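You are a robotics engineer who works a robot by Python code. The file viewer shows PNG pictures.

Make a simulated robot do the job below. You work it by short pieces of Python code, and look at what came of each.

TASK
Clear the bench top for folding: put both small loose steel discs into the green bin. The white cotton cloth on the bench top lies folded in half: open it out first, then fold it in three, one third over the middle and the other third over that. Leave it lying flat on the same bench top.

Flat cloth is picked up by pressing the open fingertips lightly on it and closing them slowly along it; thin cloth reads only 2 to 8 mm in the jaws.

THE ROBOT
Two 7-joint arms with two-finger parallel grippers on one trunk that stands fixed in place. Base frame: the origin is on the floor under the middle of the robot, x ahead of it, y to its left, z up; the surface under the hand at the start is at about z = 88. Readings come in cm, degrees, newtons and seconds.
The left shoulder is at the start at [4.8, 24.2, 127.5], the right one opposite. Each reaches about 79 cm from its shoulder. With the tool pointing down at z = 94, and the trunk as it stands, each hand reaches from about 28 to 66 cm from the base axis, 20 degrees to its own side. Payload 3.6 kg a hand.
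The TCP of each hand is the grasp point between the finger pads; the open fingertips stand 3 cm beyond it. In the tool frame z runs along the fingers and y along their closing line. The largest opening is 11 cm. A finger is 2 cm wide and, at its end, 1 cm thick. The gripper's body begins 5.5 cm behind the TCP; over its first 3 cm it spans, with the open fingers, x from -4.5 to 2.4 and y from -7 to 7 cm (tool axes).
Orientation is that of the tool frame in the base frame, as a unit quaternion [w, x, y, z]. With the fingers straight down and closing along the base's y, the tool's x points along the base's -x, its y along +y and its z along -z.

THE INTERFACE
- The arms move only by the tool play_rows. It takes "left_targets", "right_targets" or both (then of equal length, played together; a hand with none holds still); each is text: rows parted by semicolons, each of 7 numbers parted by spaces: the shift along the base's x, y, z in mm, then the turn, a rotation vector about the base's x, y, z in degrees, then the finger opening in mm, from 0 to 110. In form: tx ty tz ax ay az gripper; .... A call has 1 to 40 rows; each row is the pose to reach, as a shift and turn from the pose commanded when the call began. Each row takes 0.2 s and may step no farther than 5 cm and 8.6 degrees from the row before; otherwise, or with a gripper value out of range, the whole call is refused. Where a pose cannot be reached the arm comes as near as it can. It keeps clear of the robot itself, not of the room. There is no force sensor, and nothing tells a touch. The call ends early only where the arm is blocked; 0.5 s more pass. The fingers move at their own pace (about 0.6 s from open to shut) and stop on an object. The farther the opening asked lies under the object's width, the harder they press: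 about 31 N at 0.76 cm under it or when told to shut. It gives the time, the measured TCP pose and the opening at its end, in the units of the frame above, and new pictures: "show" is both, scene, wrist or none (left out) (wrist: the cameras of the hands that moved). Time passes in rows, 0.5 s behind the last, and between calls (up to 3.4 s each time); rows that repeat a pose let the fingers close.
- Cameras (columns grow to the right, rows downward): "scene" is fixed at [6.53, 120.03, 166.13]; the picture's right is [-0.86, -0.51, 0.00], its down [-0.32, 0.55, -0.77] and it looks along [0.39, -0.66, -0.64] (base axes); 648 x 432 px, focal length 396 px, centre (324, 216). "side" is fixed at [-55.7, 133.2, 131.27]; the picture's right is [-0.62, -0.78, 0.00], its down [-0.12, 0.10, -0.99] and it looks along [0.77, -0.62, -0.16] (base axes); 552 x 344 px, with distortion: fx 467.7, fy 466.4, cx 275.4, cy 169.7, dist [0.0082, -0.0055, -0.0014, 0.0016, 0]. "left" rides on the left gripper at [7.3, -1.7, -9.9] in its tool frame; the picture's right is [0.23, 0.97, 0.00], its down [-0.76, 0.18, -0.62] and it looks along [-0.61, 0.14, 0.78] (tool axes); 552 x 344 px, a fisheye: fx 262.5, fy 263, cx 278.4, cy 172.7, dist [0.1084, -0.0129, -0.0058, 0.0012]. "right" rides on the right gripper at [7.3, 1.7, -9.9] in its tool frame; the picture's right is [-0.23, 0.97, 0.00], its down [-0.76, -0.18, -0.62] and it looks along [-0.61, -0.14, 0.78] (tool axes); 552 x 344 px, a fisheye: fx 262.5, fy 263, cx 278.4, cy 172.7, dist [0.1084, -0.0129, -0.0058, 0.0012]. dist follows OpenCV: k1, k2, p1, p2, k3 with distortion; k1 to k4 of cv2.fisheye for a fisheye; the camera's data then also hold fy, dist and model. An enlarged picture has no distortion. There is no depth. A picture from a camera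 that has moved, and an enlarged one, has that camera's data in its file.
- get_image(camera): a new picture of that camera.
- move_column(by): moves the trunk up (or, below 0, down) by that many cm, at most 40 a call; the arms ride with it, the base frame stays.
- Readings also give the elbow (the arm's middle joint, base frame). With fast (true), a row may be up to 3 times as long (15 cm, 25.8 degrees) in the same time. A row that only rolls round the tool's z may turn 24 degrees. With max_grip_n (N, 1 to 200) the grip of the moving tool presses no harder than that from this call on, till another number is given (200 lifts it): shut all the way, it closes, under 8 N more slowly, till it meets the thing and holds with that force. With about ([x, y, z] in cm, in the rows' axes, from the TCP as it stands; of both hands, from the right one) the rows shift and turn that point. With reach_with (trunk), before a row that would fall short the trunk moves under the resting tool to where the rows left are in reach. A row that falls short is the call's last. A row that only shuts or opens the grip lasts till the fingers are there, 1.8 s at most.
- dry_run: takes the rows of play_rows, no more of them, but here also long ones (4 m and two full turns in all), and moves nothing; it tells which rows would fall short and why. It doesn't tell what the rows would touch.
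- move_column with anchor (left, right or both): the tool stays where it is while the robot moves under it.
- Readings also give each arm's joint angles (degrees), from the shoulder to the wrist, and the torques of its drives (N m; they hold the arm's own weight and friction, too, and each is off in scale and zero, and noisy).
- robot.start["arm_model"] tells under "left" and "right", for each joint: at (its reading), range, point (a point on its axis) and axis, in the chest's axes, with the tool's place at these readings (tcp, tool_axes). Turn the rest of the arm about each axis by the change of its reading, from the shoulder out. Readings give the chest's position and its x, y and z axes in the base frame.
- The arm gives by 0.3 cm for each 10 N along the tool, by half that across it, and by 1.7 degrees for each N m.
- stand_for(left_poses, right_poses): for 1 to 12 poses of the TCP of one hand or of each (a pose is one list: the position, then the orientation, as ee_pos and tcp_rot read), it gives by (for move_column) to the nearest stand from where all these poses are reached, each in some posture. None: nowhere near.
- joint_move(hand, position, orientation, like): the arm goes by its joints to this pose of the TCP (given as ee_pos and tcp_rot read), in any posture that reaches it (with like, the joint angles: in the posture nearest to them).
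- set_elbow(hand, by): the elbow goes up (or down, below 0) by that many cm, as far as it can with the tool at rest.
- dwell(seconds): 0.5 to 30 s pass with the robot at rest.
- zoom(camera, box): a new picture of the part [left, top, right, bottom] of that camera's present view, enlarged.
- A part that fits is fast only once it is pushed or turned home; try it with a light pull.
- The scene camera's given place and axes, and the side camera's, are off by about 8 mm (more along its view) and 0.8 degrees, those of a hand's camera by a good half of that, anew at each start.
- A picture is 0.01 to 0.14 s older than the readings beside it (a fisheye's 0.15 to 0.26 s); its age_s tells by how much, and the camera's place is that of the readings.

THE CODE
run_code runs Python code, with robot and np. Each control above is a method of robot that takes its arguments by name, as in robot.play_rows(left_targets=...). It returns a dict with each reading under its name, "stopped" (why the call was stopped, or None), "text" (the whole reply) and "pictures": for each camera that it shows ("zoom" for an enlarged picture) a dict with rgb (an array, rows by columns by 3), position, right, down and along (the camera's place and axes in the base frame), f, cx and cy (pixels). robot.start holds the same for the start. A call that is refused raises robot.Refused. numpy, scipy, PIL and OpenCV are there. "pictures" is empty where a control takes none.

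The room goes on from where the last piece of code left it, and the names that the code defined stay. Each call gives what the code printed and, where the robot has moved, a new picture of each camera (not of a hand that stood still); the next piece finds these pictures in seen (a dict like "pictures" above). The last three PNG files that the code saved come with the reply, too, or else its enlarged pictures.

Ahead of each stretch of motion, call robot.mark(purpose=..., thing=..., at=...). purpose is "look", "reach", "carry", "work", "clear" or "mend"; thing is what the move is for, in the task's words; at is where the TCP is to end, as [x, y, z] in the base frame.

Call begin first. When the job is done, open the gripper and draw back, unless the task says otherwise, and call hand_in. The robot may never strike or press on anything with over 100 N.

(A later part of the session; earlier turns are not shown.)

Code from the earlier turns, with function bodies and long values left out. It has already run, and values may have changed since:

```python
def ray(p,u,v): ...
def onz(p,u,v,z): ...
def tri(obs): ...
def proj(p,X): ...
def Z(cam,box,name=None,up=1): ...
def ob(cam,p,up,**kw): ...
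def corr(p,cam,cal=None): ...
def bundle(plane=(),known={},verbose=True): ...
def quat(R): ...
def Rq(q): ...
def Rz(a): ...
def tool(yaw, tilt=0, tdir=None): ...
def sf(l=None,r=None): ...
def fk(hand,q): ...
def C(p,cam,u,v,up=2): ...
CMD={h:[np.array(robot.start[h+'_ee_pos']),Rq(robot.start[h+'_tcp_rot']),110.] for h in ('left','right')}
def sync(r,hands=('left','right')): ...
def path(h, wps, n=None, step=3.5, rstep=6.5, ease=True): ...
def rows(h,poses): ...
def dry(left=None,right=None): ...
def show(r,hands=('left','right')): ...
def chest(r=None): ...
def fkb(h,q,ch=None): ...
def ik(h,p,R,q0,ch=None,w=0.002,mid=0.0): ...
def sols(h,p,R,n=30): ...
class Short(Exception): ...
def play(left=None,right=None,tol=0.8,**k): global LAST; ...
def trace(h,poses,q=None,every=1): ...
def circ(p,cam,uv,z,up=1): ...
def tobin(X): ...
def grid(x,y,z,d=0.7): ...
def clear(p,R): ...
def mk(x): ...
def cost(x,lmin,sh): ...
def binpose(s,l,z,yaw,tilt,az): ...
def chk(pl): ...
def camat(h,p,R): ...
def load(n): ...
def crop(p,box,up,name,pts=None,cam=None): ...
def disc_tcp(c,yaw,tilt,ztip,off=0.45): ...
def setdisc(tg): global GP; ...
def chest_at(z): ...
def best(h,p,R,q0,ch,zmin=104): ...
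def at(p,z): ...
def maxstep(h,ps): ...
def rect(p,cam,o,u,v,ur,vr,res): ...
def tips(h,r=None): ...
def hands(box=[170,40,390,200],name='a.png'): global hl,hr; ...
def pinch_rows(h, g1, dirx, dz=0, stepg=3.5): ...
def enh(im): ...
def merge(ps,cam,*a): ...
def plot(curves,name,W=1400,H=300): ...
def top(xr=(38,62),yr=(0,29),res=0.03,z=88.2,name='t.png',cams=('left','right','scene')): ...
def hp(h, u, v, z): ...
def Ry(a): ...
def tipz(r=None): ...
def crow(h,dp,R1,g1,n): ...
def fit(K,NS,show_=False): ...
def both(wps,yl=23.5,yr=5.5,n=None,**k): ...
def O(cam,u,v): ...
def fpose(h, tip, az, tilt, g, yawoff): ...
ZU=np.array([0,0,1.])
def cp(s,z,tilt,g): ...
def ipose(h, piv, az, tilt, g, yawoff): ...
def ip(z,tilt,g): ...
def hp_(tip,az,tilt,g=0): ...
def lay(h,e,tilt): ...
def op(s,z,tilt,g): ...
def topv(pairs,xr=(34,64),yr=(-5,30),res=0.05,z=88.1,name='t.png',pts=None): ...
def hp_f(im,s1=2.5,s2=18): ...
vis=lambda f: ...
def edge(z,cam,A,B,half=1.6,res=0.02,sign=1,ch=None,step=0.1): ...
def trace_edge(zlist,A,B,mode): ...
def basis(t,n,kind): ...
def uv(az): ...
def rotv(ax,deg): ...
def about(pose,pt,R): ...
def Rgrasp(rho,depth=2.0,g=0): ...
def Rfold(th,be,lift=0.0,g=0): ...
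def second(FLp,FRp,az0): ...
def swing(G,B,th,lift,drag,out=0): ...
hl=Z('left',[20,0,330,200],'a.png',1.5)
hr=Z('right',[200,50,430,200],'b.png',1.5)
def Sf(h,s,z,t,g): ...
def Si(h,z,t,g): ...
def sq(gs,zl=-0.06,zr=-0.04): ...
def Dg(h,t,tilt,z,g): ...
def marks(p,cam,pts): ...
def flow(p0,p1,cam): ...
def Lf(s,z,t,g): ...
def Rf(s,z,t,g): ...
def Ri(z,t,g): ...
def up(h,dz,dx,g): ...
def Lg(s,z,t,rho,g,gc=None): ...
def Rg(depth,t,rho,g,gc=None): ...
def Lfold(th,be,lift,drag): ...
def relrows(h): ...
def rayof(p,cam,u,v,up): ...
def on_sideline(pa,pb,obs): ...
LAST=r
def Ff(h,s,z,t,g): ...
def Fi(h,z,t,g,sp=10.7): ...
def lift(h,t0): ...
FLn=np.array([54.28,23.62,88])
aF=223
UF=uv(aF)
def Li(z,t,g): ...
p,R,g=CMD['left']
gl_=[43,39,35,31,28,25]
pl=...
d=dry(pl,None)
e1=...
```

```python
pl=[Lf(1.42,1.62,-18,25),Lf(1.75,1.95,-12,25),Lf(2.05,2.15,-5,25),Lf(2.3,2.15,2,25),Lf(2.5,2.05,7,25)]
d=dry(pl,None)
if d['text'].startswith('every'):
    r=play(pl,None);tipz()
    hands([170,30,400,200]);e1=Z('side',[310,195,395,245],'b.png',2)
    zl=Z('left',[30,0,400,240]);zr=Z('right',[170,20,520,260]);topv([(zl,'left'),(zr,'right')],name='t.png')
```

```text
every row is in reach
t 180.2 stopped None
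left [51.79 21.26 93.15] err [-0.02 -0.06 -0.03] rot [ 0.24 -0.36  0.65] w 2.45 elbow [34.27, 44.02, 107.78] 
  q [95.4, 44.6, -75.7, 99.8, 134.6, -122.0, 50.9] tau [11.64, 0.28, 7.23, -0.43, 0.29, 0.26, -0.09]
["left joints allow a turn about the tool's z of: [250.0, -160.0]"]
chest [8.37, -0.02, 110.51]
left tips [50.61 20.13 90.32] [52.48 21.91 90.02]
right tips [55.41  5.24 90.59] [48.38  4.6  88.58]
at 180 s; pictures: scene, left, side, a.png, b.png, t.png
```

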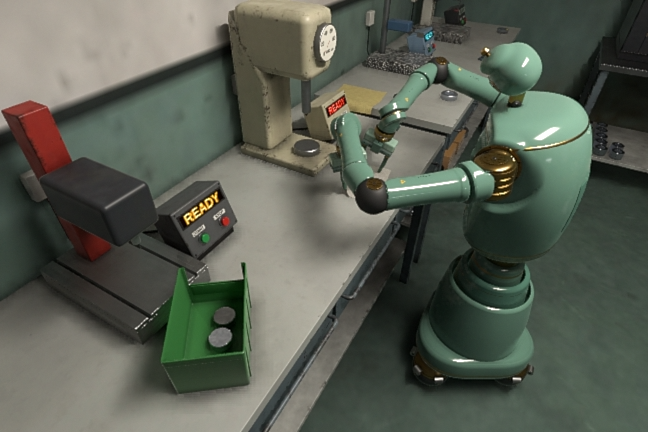

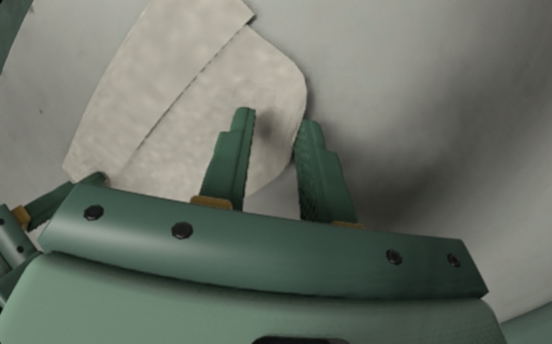

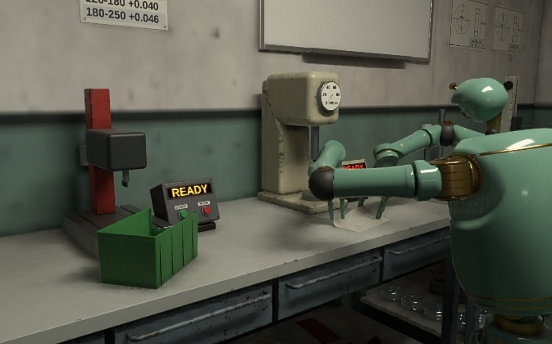

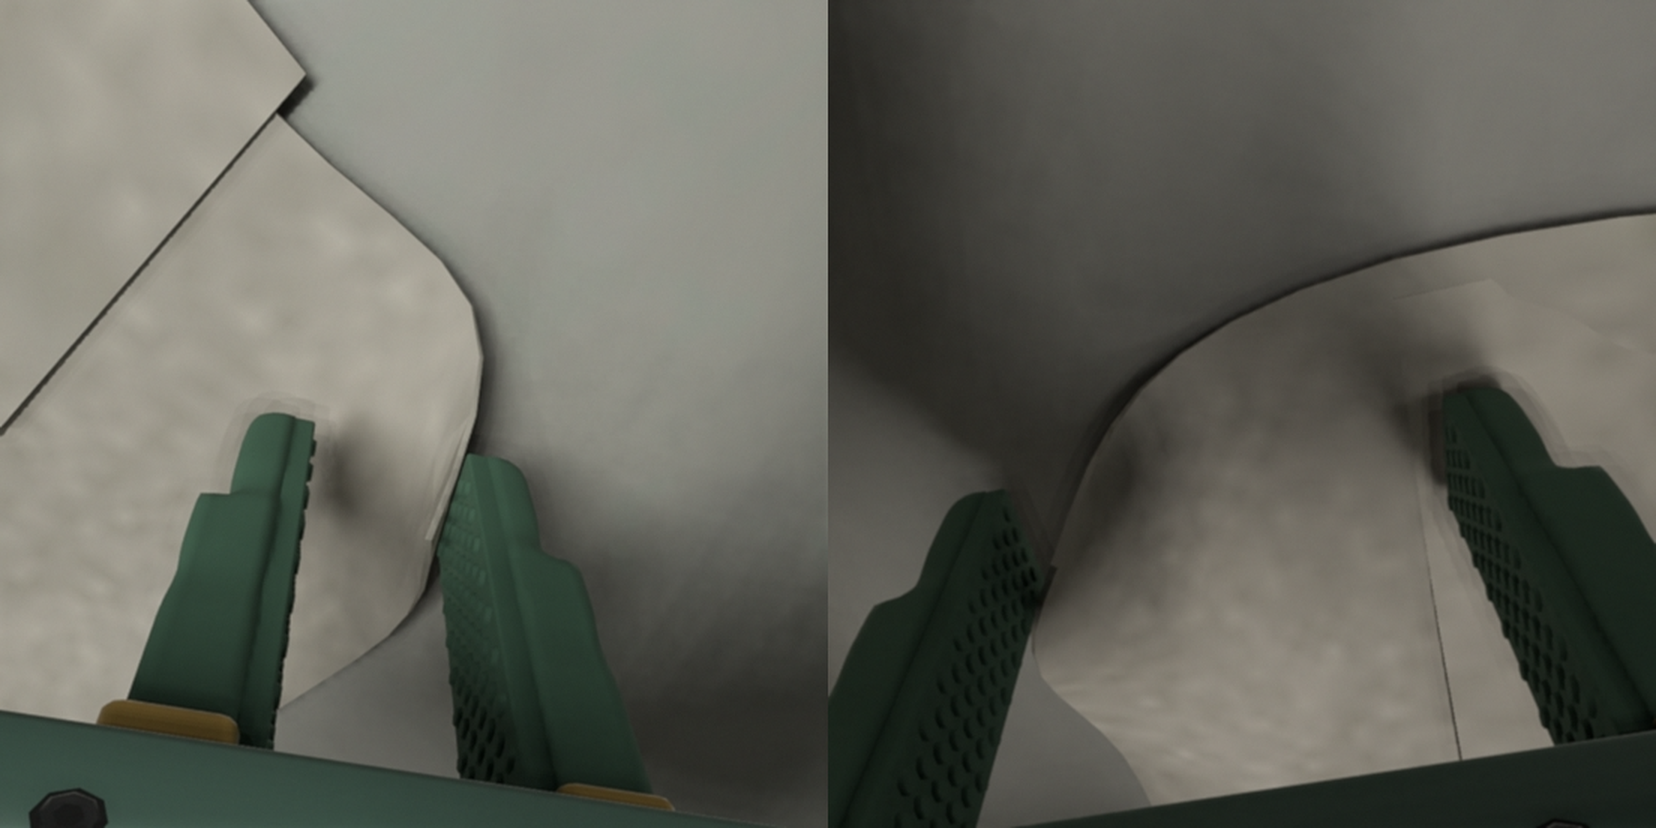

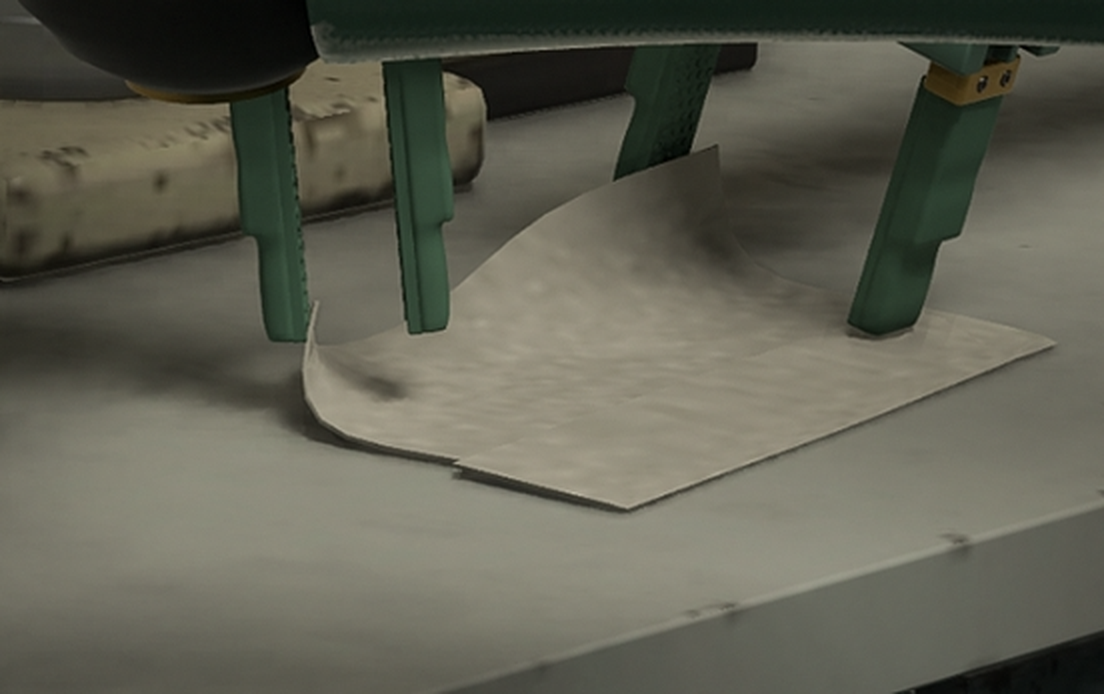

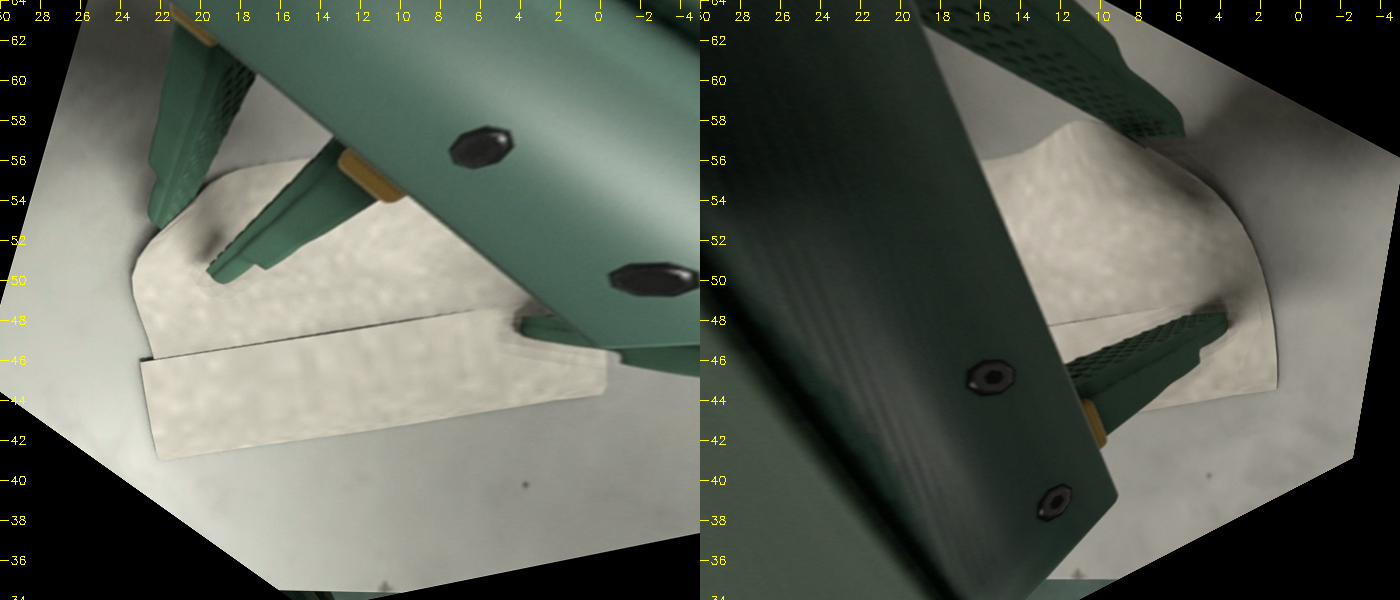

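```python
aLp=tri([C(e1,'side',316,300),C(hl,'left',430,538,1.5)]);apx=aLp[0].copy()
inT=Rq(LAST['left_tcp_rot']).T@(apx-np.array(LAST['left_ee_pos']));print(aLp,inT)
print([onz(*C(hl,'left',u,v,1.5),88.15).round(2) for u,v in[(440,258),(472,305),(483,358),(420,600),(390,637),(306,73)]])
offL=(-inT[0]-0.05)*uv(aF+90)
pl=[Lg(2.5,1.7,6,5,25),Lg(2.5,1.3,5,11,25),Lg(2.5,1.05,4,16,18,25),Lg(2.55,1.05,3,18,11,18),Lg(2.55,1.05,2,18,5,11),Lg(2.55,1.05,2,18,2,5),Lg(2.55,1.05,2,18,2,0)]
print(maxstep('left',pl));d=dry(pl,None)
if d['text'].startswith('every') and aLp[1][0]<0.2:
    robot.mark(purpose='reach',thing='white cotton cloth',at=list(map(float,pl[-1][0])))
    r=play(pl,None,max_grip_n=12);tipz()
    hands([170,30,400,200]);e1=Z('side',[310,195,395,245],'b.png',2)
    zl=Z('left',[30,0,400,240]);topv([(zl,'left')],name='t.png')
```

```text
(array([52.55, 21.4 , 90.87]), [0.04, 0.04]) [-0.42  0.9   2.19]
[array([49.24, 23.38, 88.15]), array([50.19, 23.45, 88.15]), array([51.09, 23.15, 88.15]), array([55.04, 19.32, 88.15]), array([55.58, 18.16, 88.15]), array([45.91, 23.04, 88.15])]
(np.float64(0.65173503709097), np.float64(6.082687397527072))
every row is in reach
t 182.5 stopped None
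left [53.01 21.16 92.14] err [ 0.09 -0.19  0.12] rot [ 0.3  -0.43  0.33] w 0.22 elbow [37.82, 38.64, 110.64] 
  q [104.4, 33.4, -91.6, 87.3, 145.6, -135.6, 58.9] tau [13.39, -0.46, 6.56, -1.15, 0.23, -0.09, -0.12]
["left joints allow a turn about the tool's z of: [250.0, -150.0]"]
chest [8.35, -0.03, 110.51]
left tips [52.18 21.65 89.29] [52.46 21.91 89.28]
right tips [55.41  5.24 90.59] [48.38  4.6  88.58]
at 183 s; pictures: scene, left, side, a.png, b.png, t.png
```

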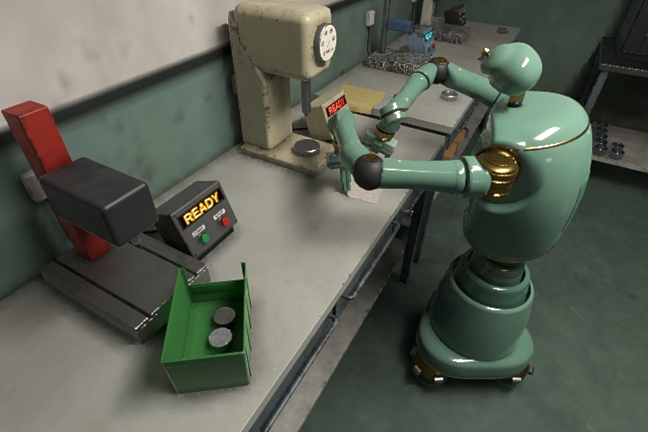

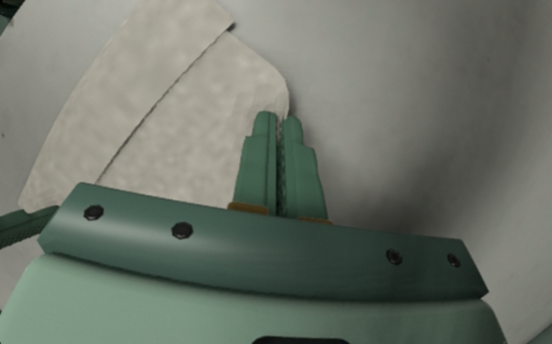

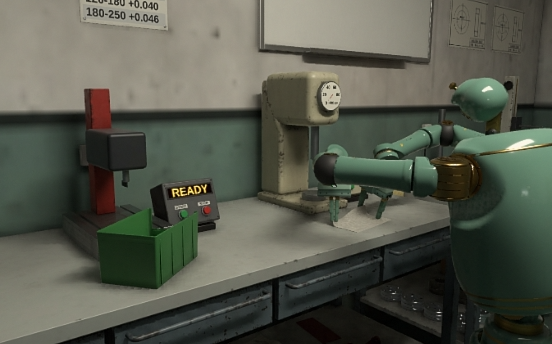

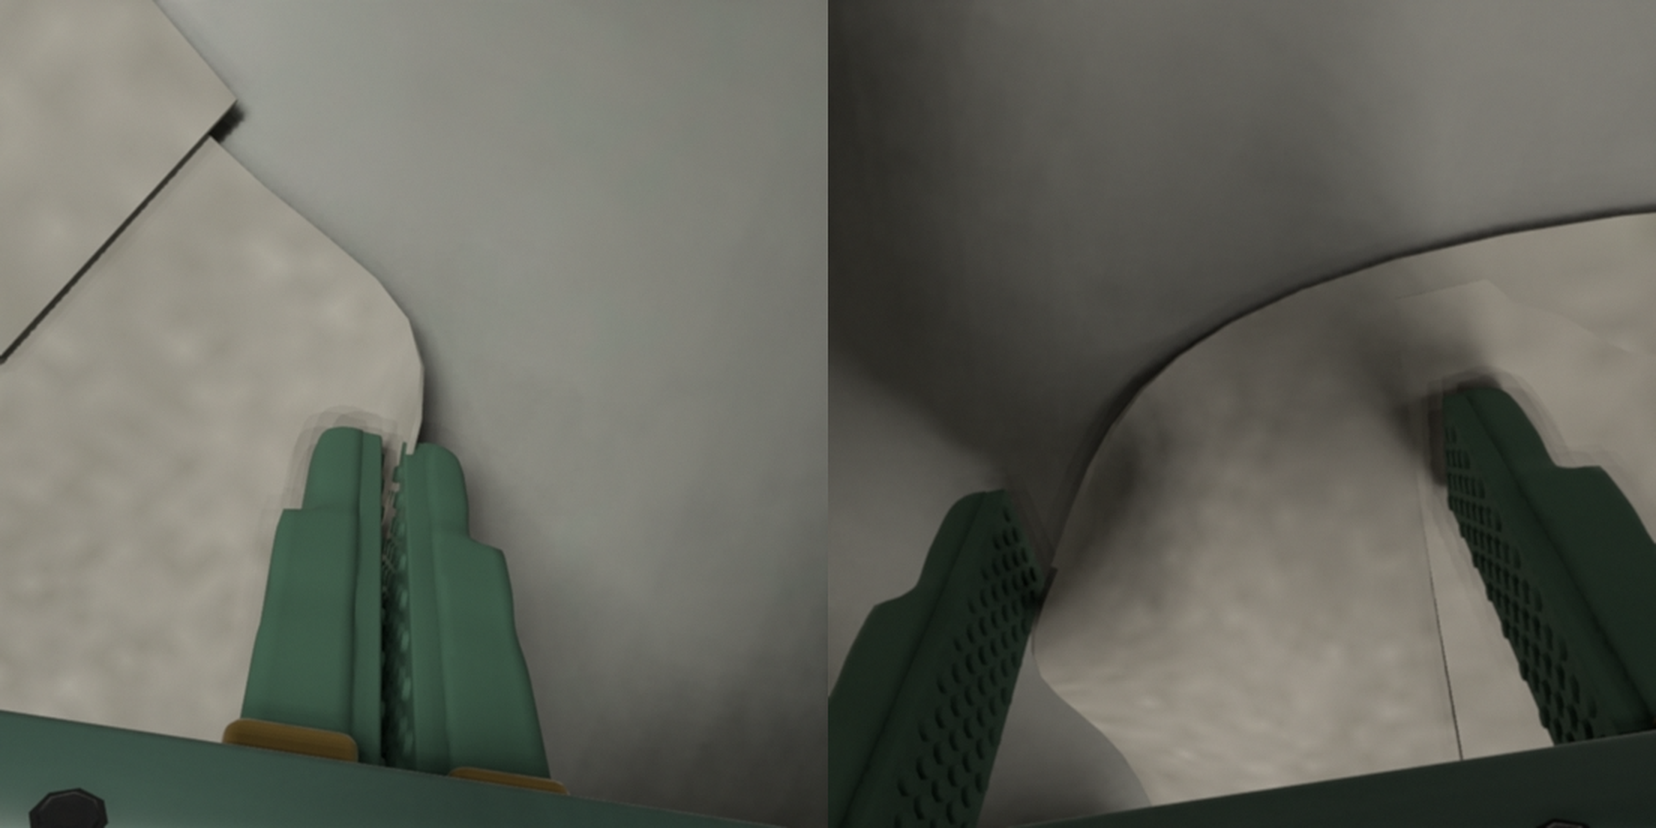

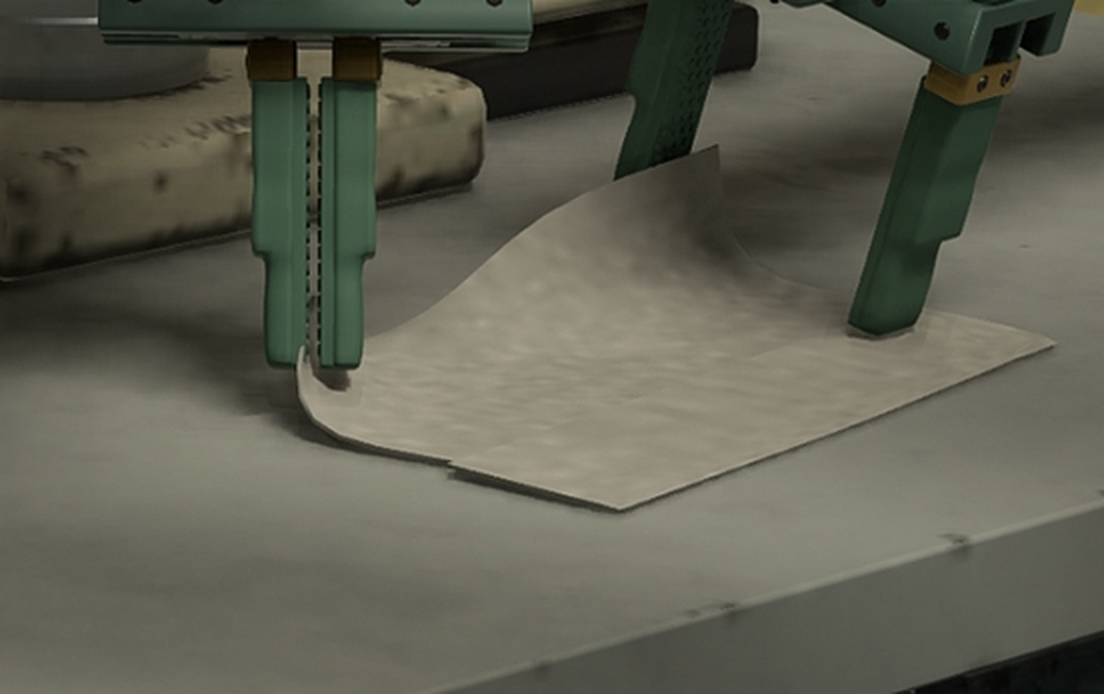

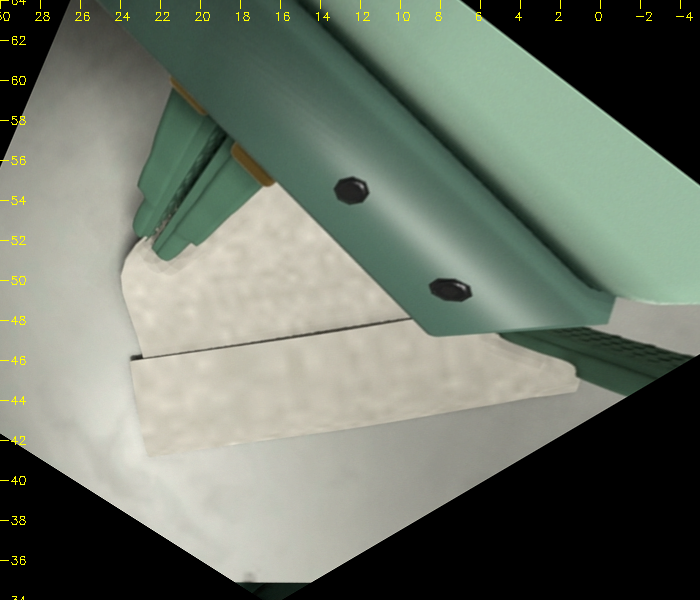

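```python
D0=np.array([50.15,23.7,88.1]);D4=np.array([53.0,2.2,88.1]);E1=np.array([55.4,18.4,88.1])
hinge=(D4-D0)/np.linalg.norm(D4-D0);nf=np.cross(hinge,ZU);dg=(E1-D0)/np.linalg.norm(E1-D0)
GL=tuple(CMD['left']);apxL=np.array([52.6,21.5,90.8])
thL=[6,15,25,35,45,55,64,73,81,88];beL=[84,75,65,55,45,35,26,17,9,3]
pl=[Lfold(a,b,0.2*min(1,a/50),0) for a,b in zip(thL,beL)]
print(pl[-1][0],pl[-1][1][:,2],pl[-1][1][:,1])
pr=[Fi('right',0.28,t,g) for t,g in[(-16,72),(-16,72),(-16,72),(-17,72),(-18,69),(-19,66),(-20,63),(-21,60),(-22,57),(-22,57)]]
print(maxstep('left',pl),maxstep('right',pr));trace('left',pl,every=3);trace('right',pr,every=9);d=dry(pl,pr)
if d['text'].startswith('every'):
    robot.mark(purpose='work',thing='white cotton cloth',at=list(map(float,pl[-1][0])))
    r=play(pl,pr);tipz()
    hands([130,10,430,230]);e1=Z('side',[315,195,400,245],'b.png',2)
    zl=Z('left',[60,0,400,240]);zr=Z('right',[170,20,520,260]);topv([(zl,'left'),(zr,'right')],name='t.png')
```

```text
[50.52 23.19 93.61] [ 0.03 -0.33 -0.94] [ 0.99  0.13 -0.01]
(np.float64(0.5161325607726405), np.float64(6.368187875854073)) (np.float64(0.21597419783270333), np.float64(1.0000000000000075))
1 [52.81 21.57 92.25] [ 103.   36.  -88.   89.  144. -133.   56.] 0.00 [ 37.  40. 110.]
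4 [52.06 22.51 93.1 ] [  93.   47.  -73.  100.  134. -122.   40.] 0.00 [ 33.  45. 107.]
7 [51.22 23.11 93.5 ] [  84.   53.  -62.  105.  130. -113.   19.] 0.00 [ 30.  47. 105.]
10 [50.52 23.19 93.61] [  80.   54.  -56.  108.  128. -112.    4.] 0.00 [ 29.  48. 103.]
1 [51.03  4.91 92.38] [ 119.    3. -106.   93. -117.   86.  150.] 0.00 [ 41. -23. 118.]
10 [49.89  4.81 92.43] [ 120.    4. -107.  100. -124.   86.  158.] 0.00 [ 41. -24. 118.]
every row is in reach
t 185.1 stopped None
left [50.35 23.1  93.59] err [-0.17 -0.09 -0.02] rot [ 0.02 -0.39  0.38] w 0.22 elbow [28.94, 47.88, 103.07] 
  q [77.7, 54.0, -54.6, 108.7, 127.3, -112.0, 4.8] tau [10.38, 2.48, 6.99, 0.02, 0.35, 0.28, -0.12]
right [49.81  4.73 92.58] err [-0.08 -0.08  0.15] rot [-0.06 -0.11  0.02] w 5.66 elbow [40.32, -23.42, 118.66] 
  q [119.9, 3.9, -107.4, 100.1, -123.7, 85.3, 158.9] tau [14.6, 2.96, 5.96, -1.81, -0.15, -0.2, -0.03]
["left joints allow a turn about the tool's z of: [210.0, -180.0]", "right joints allow a turn about the tool's z of: [40.0, -340.0]"]
chest [8.31, -0.0, 110.84]
left tips [50.29 22.1  90.76] [50.67 22.15 90.76]
right tips [53.62  5.06 90.9 ] [48.25  4.59 88.71]
at 185 s; pictures: scene, right, left, side, a.png, b.png, t.png
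```

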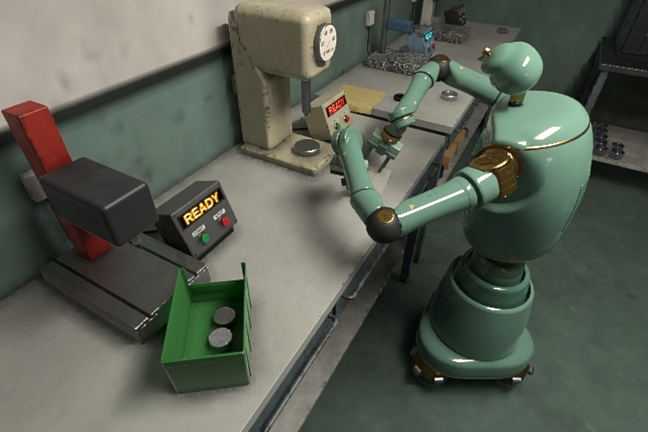

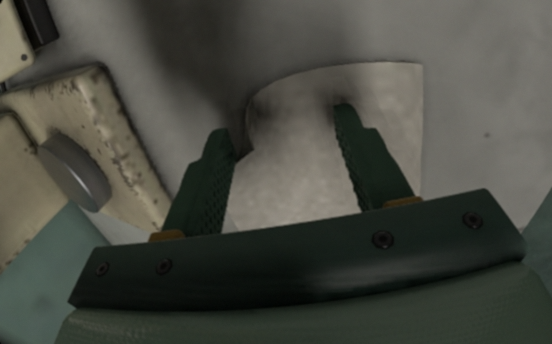

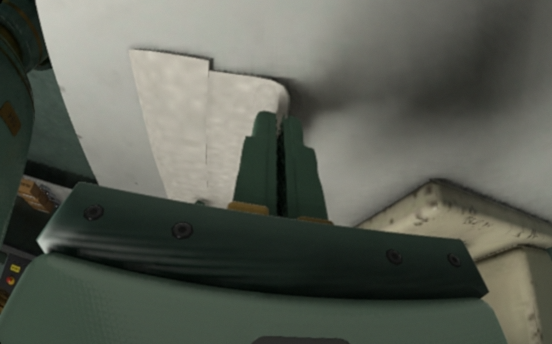

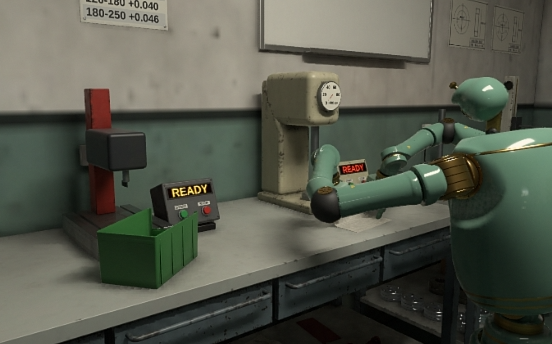

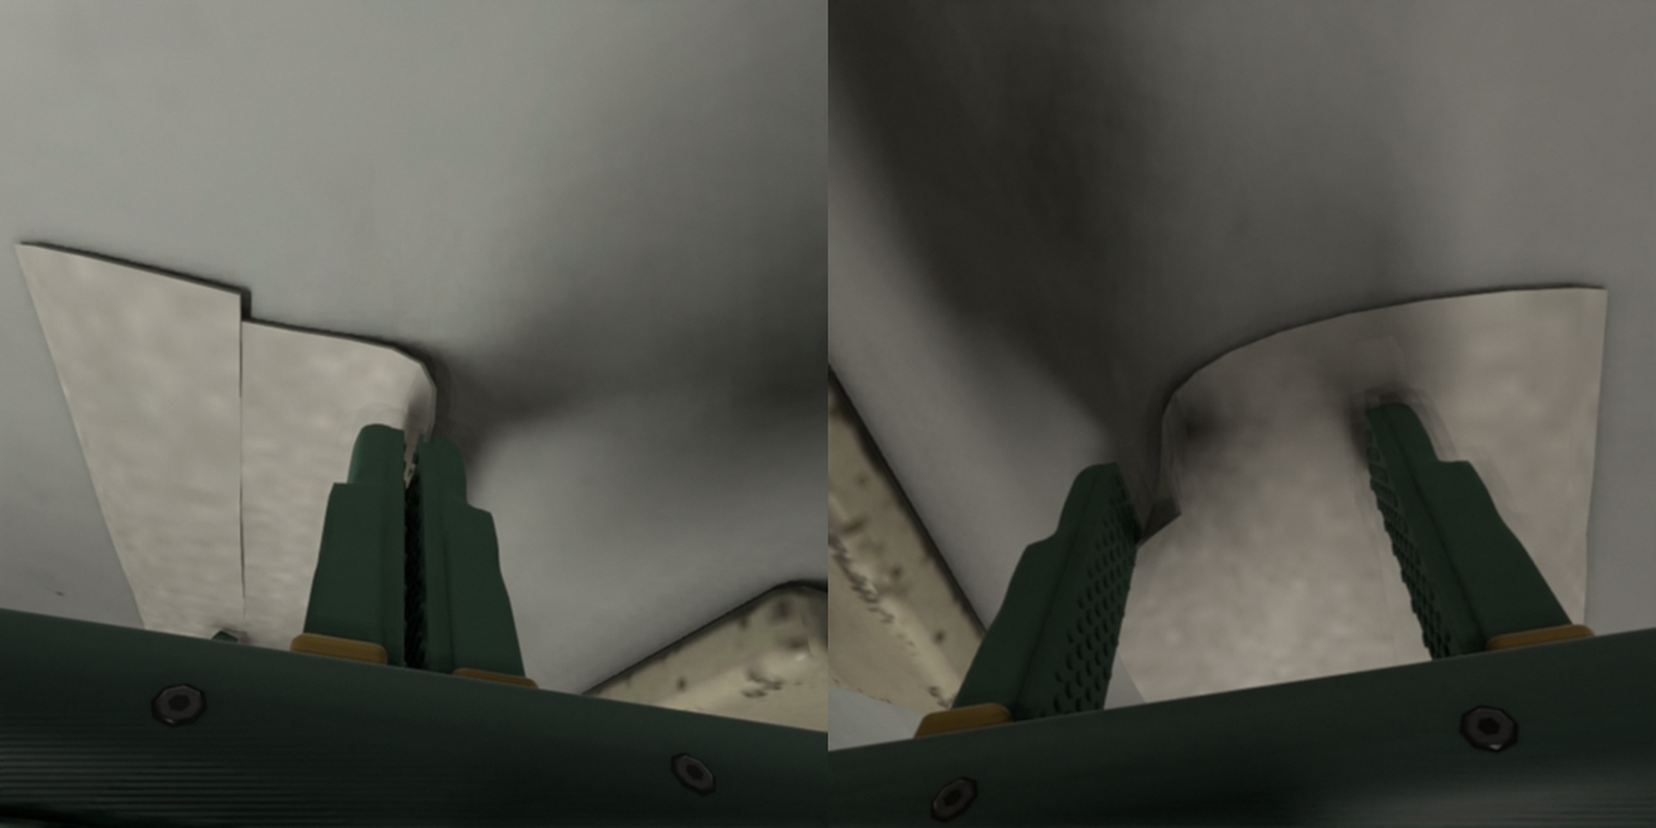

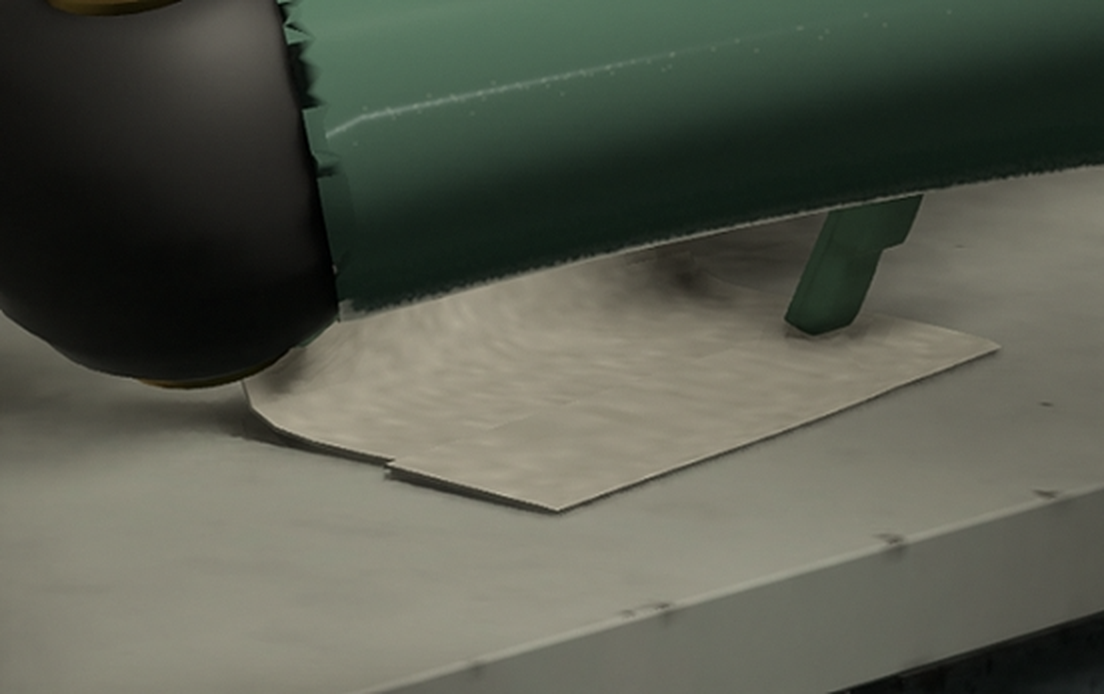

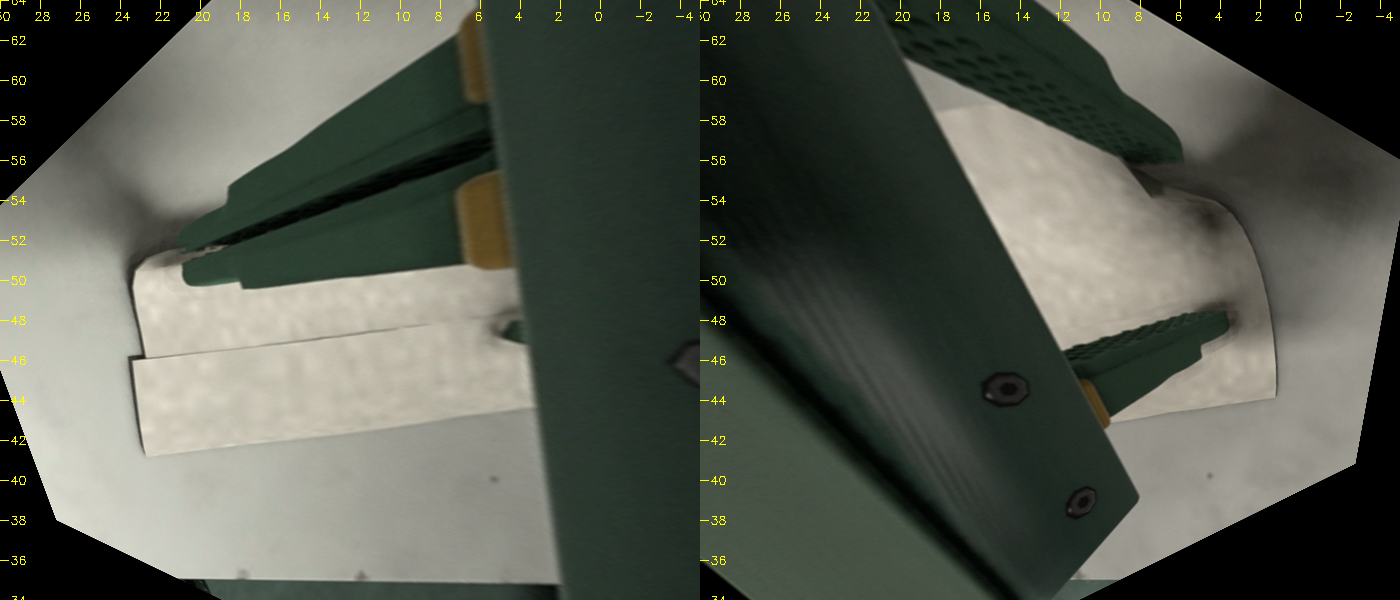

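```python
def Rq_(s,z,t,g,dy=0.0):
    p,R,g=Ff('right',s,z,t,g);return p+dy*uv(95),R,g
pr=[Rq_(4.65,3.0,-15,60),Rq_(4.75,3.0,-8,72,0.2),Rq_(4.85,2.8,-2,88,0.45),Rq_(4.9,2.3,0,102,0.7),Rq_(4.9,1.5,0,108,0.8),Rq_(4.9,0.6,0,108,0.8),Rq_(4.9,-0.17,0,108,0.8)]
print(maxstep('right',pr));d=dry(None,pr)
if d['text'].startswith('every'):
    robot.mark(purpose='reach',thing='white cotton cloth',at=list(map(float,pr[-1][0])))
    r=play(None,pr);tipz()
    hands([130,10,430,230]);e1=Z('side',[315,195,400,245],'b.png',2)
```

```text
(np.float64(0.9000000000000057), np.float64(7.000000000000005))
every row is in reach
t 186.8 stopped None
right [47.93  5.45 91.01] err [-0.04  0.    0.18] rot [0.   0.   0.11] w 10.78 elbow [40.97, -21.96, 115.69] 
  q [114.5, 1.4, -104.2, 85.8, -104.9, 92.3, 139.0] tau [14.3, 2.82, 5.55, -0.28, 0.17, 0.0, 0.13]
["right joints allow a turn about the tool's z of: [30.0, -310.0]"]
chest [8.3, 0.02, 110.85]
left tips [50.44 22.11 90.87] [50.81 22.16 90.87]
right tips [53.38  5.94 88.01] [42.48  4.96 88.01]
at 187 s; pictures: scene, right, side, a.png, b.png
```

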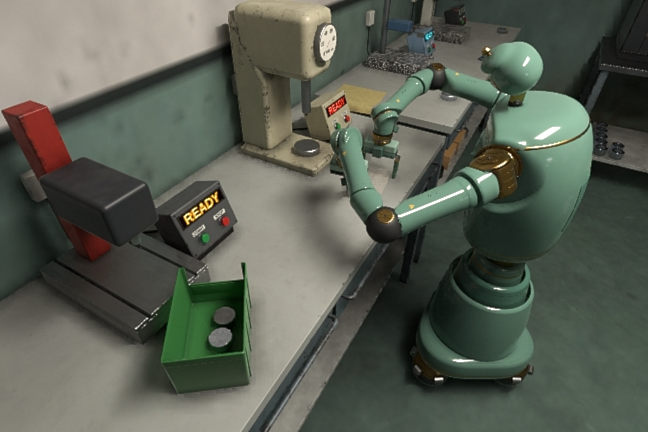

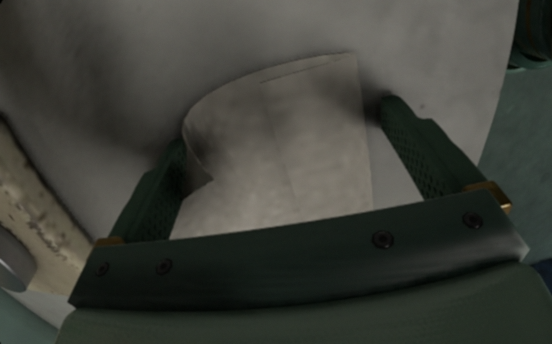

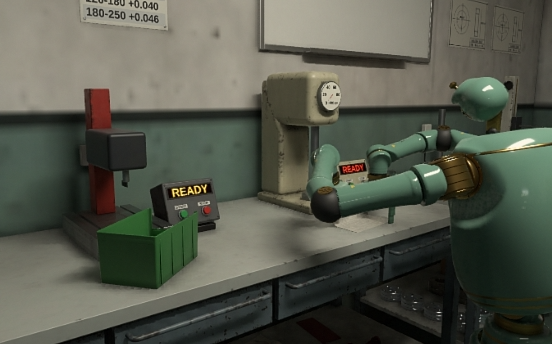

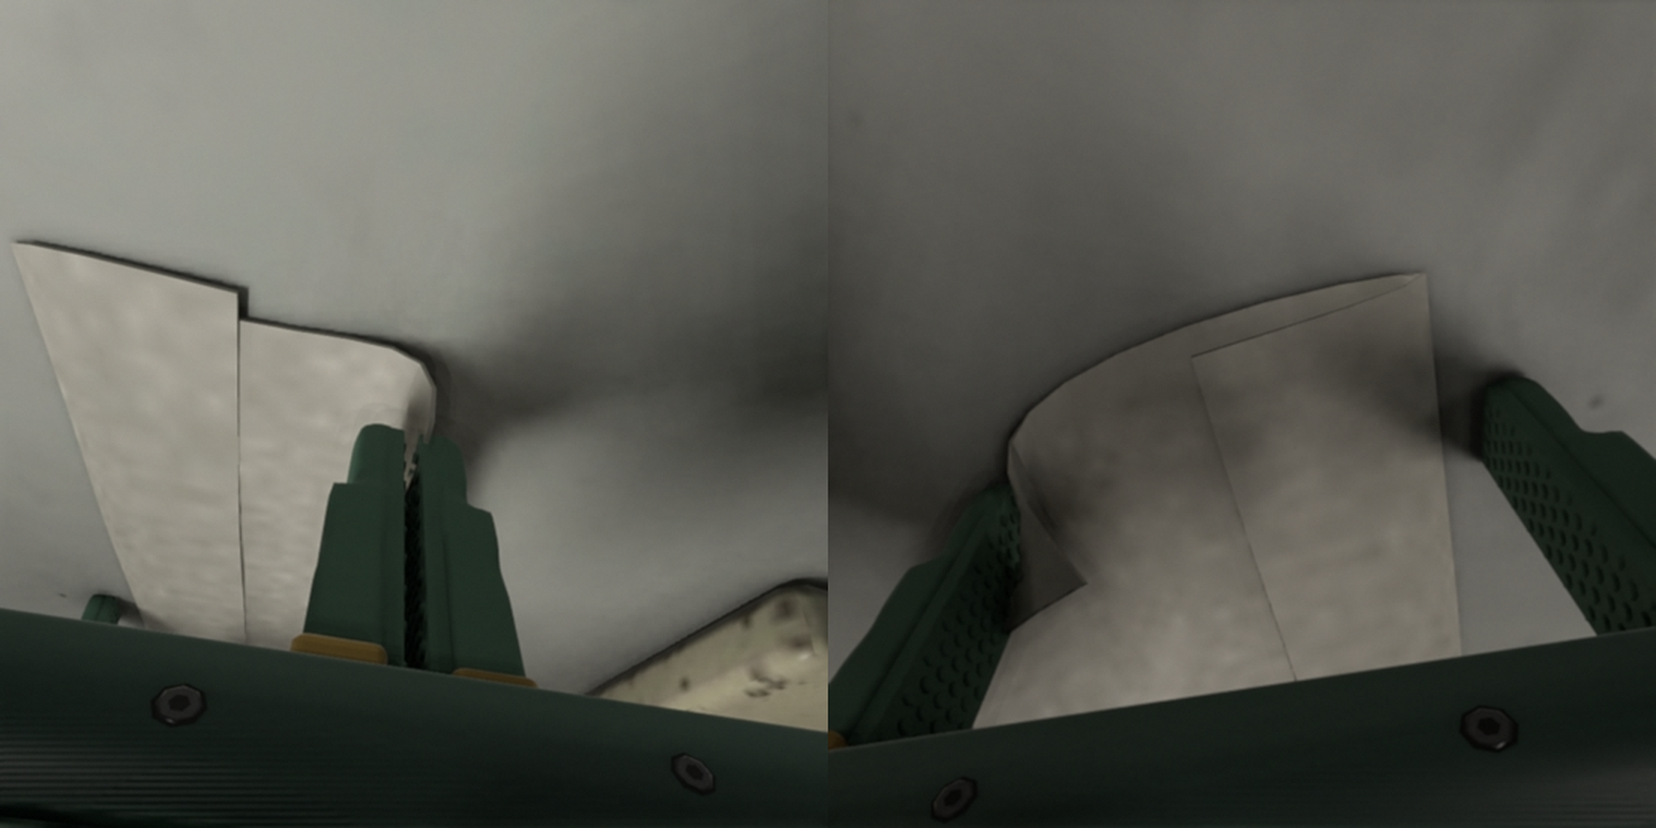

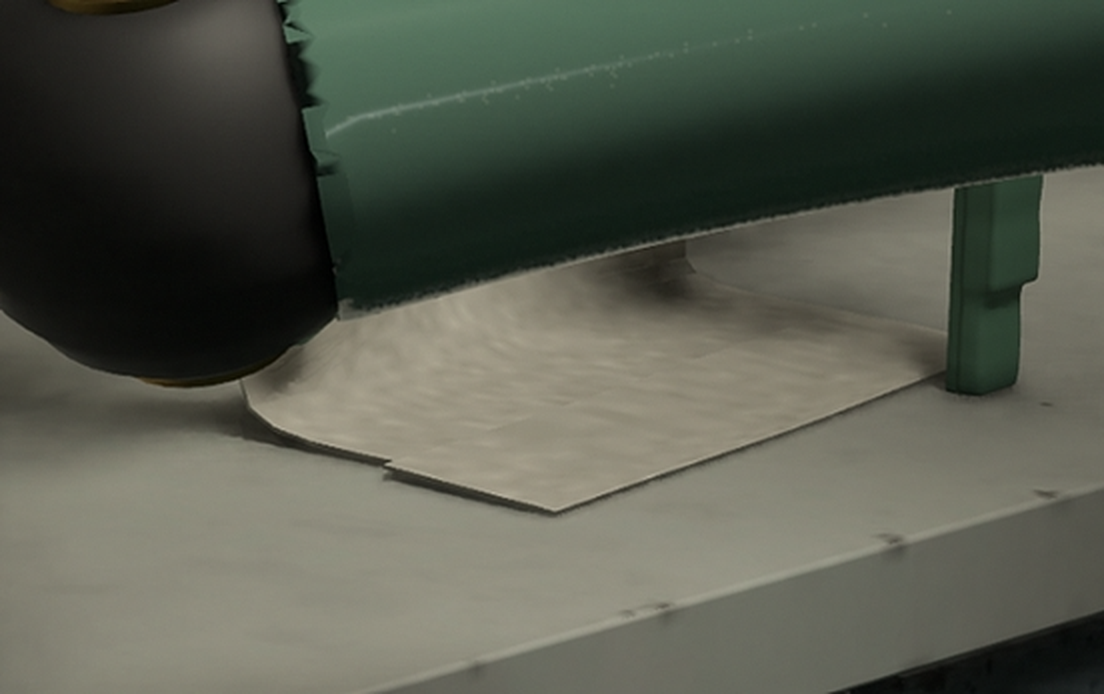

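```python
gs=[108,100,92,85,78,71,65];ss=[5.15,5.4,5.4,5.4,5.4,5.4,5.4]
pr=[(*Rq_(s,-0.15,0,b,0.8)[:2],a) for s,a,b in zip(ss,gs,gs[1:]+gs[-1:])]
robot.mark(purpose='work',thing='white cotton cloth',at=list(map(float,pr[-1][0])))
r=play(None,pr);tipz()
hands([130,10,430,230]);e1=Z('side',[315,195,400,245],'b.png',2)
zl=Z('left',[60,0,400,240]);zr=Z('right',[170,20,520,260]);topv([(zl,'left'),(zr,'right')],name='t.png')
```

```text
t 188.6 stopped None
right [49.57  5.56 91.  ] err [-0.04 -0.03  0.15] rot [ 0.08  0.08 -0.06] w 6.43 elbow [40.9, -21.41, 115.79] 
  q [114.2, 0.4, -104.6, 81.4, -104.2, 92.7, 135.6] tau [16.2, 3.07, 6.23, -1.75, -0.14, -0.09, 0.07]
["right joints allow a turn about the tool's z of: [40.0, -300.0]"]
chest [8.31, -0.0, 110.84]
left tips [50.45 22.06 90.86] [50.82 22.11 90.86]
right tips [52.85  5.85 88.  ] [46.28  5.28 88.  ]
at 189 s; pictures: scene, right, side, a.png, b.png, t.png
```

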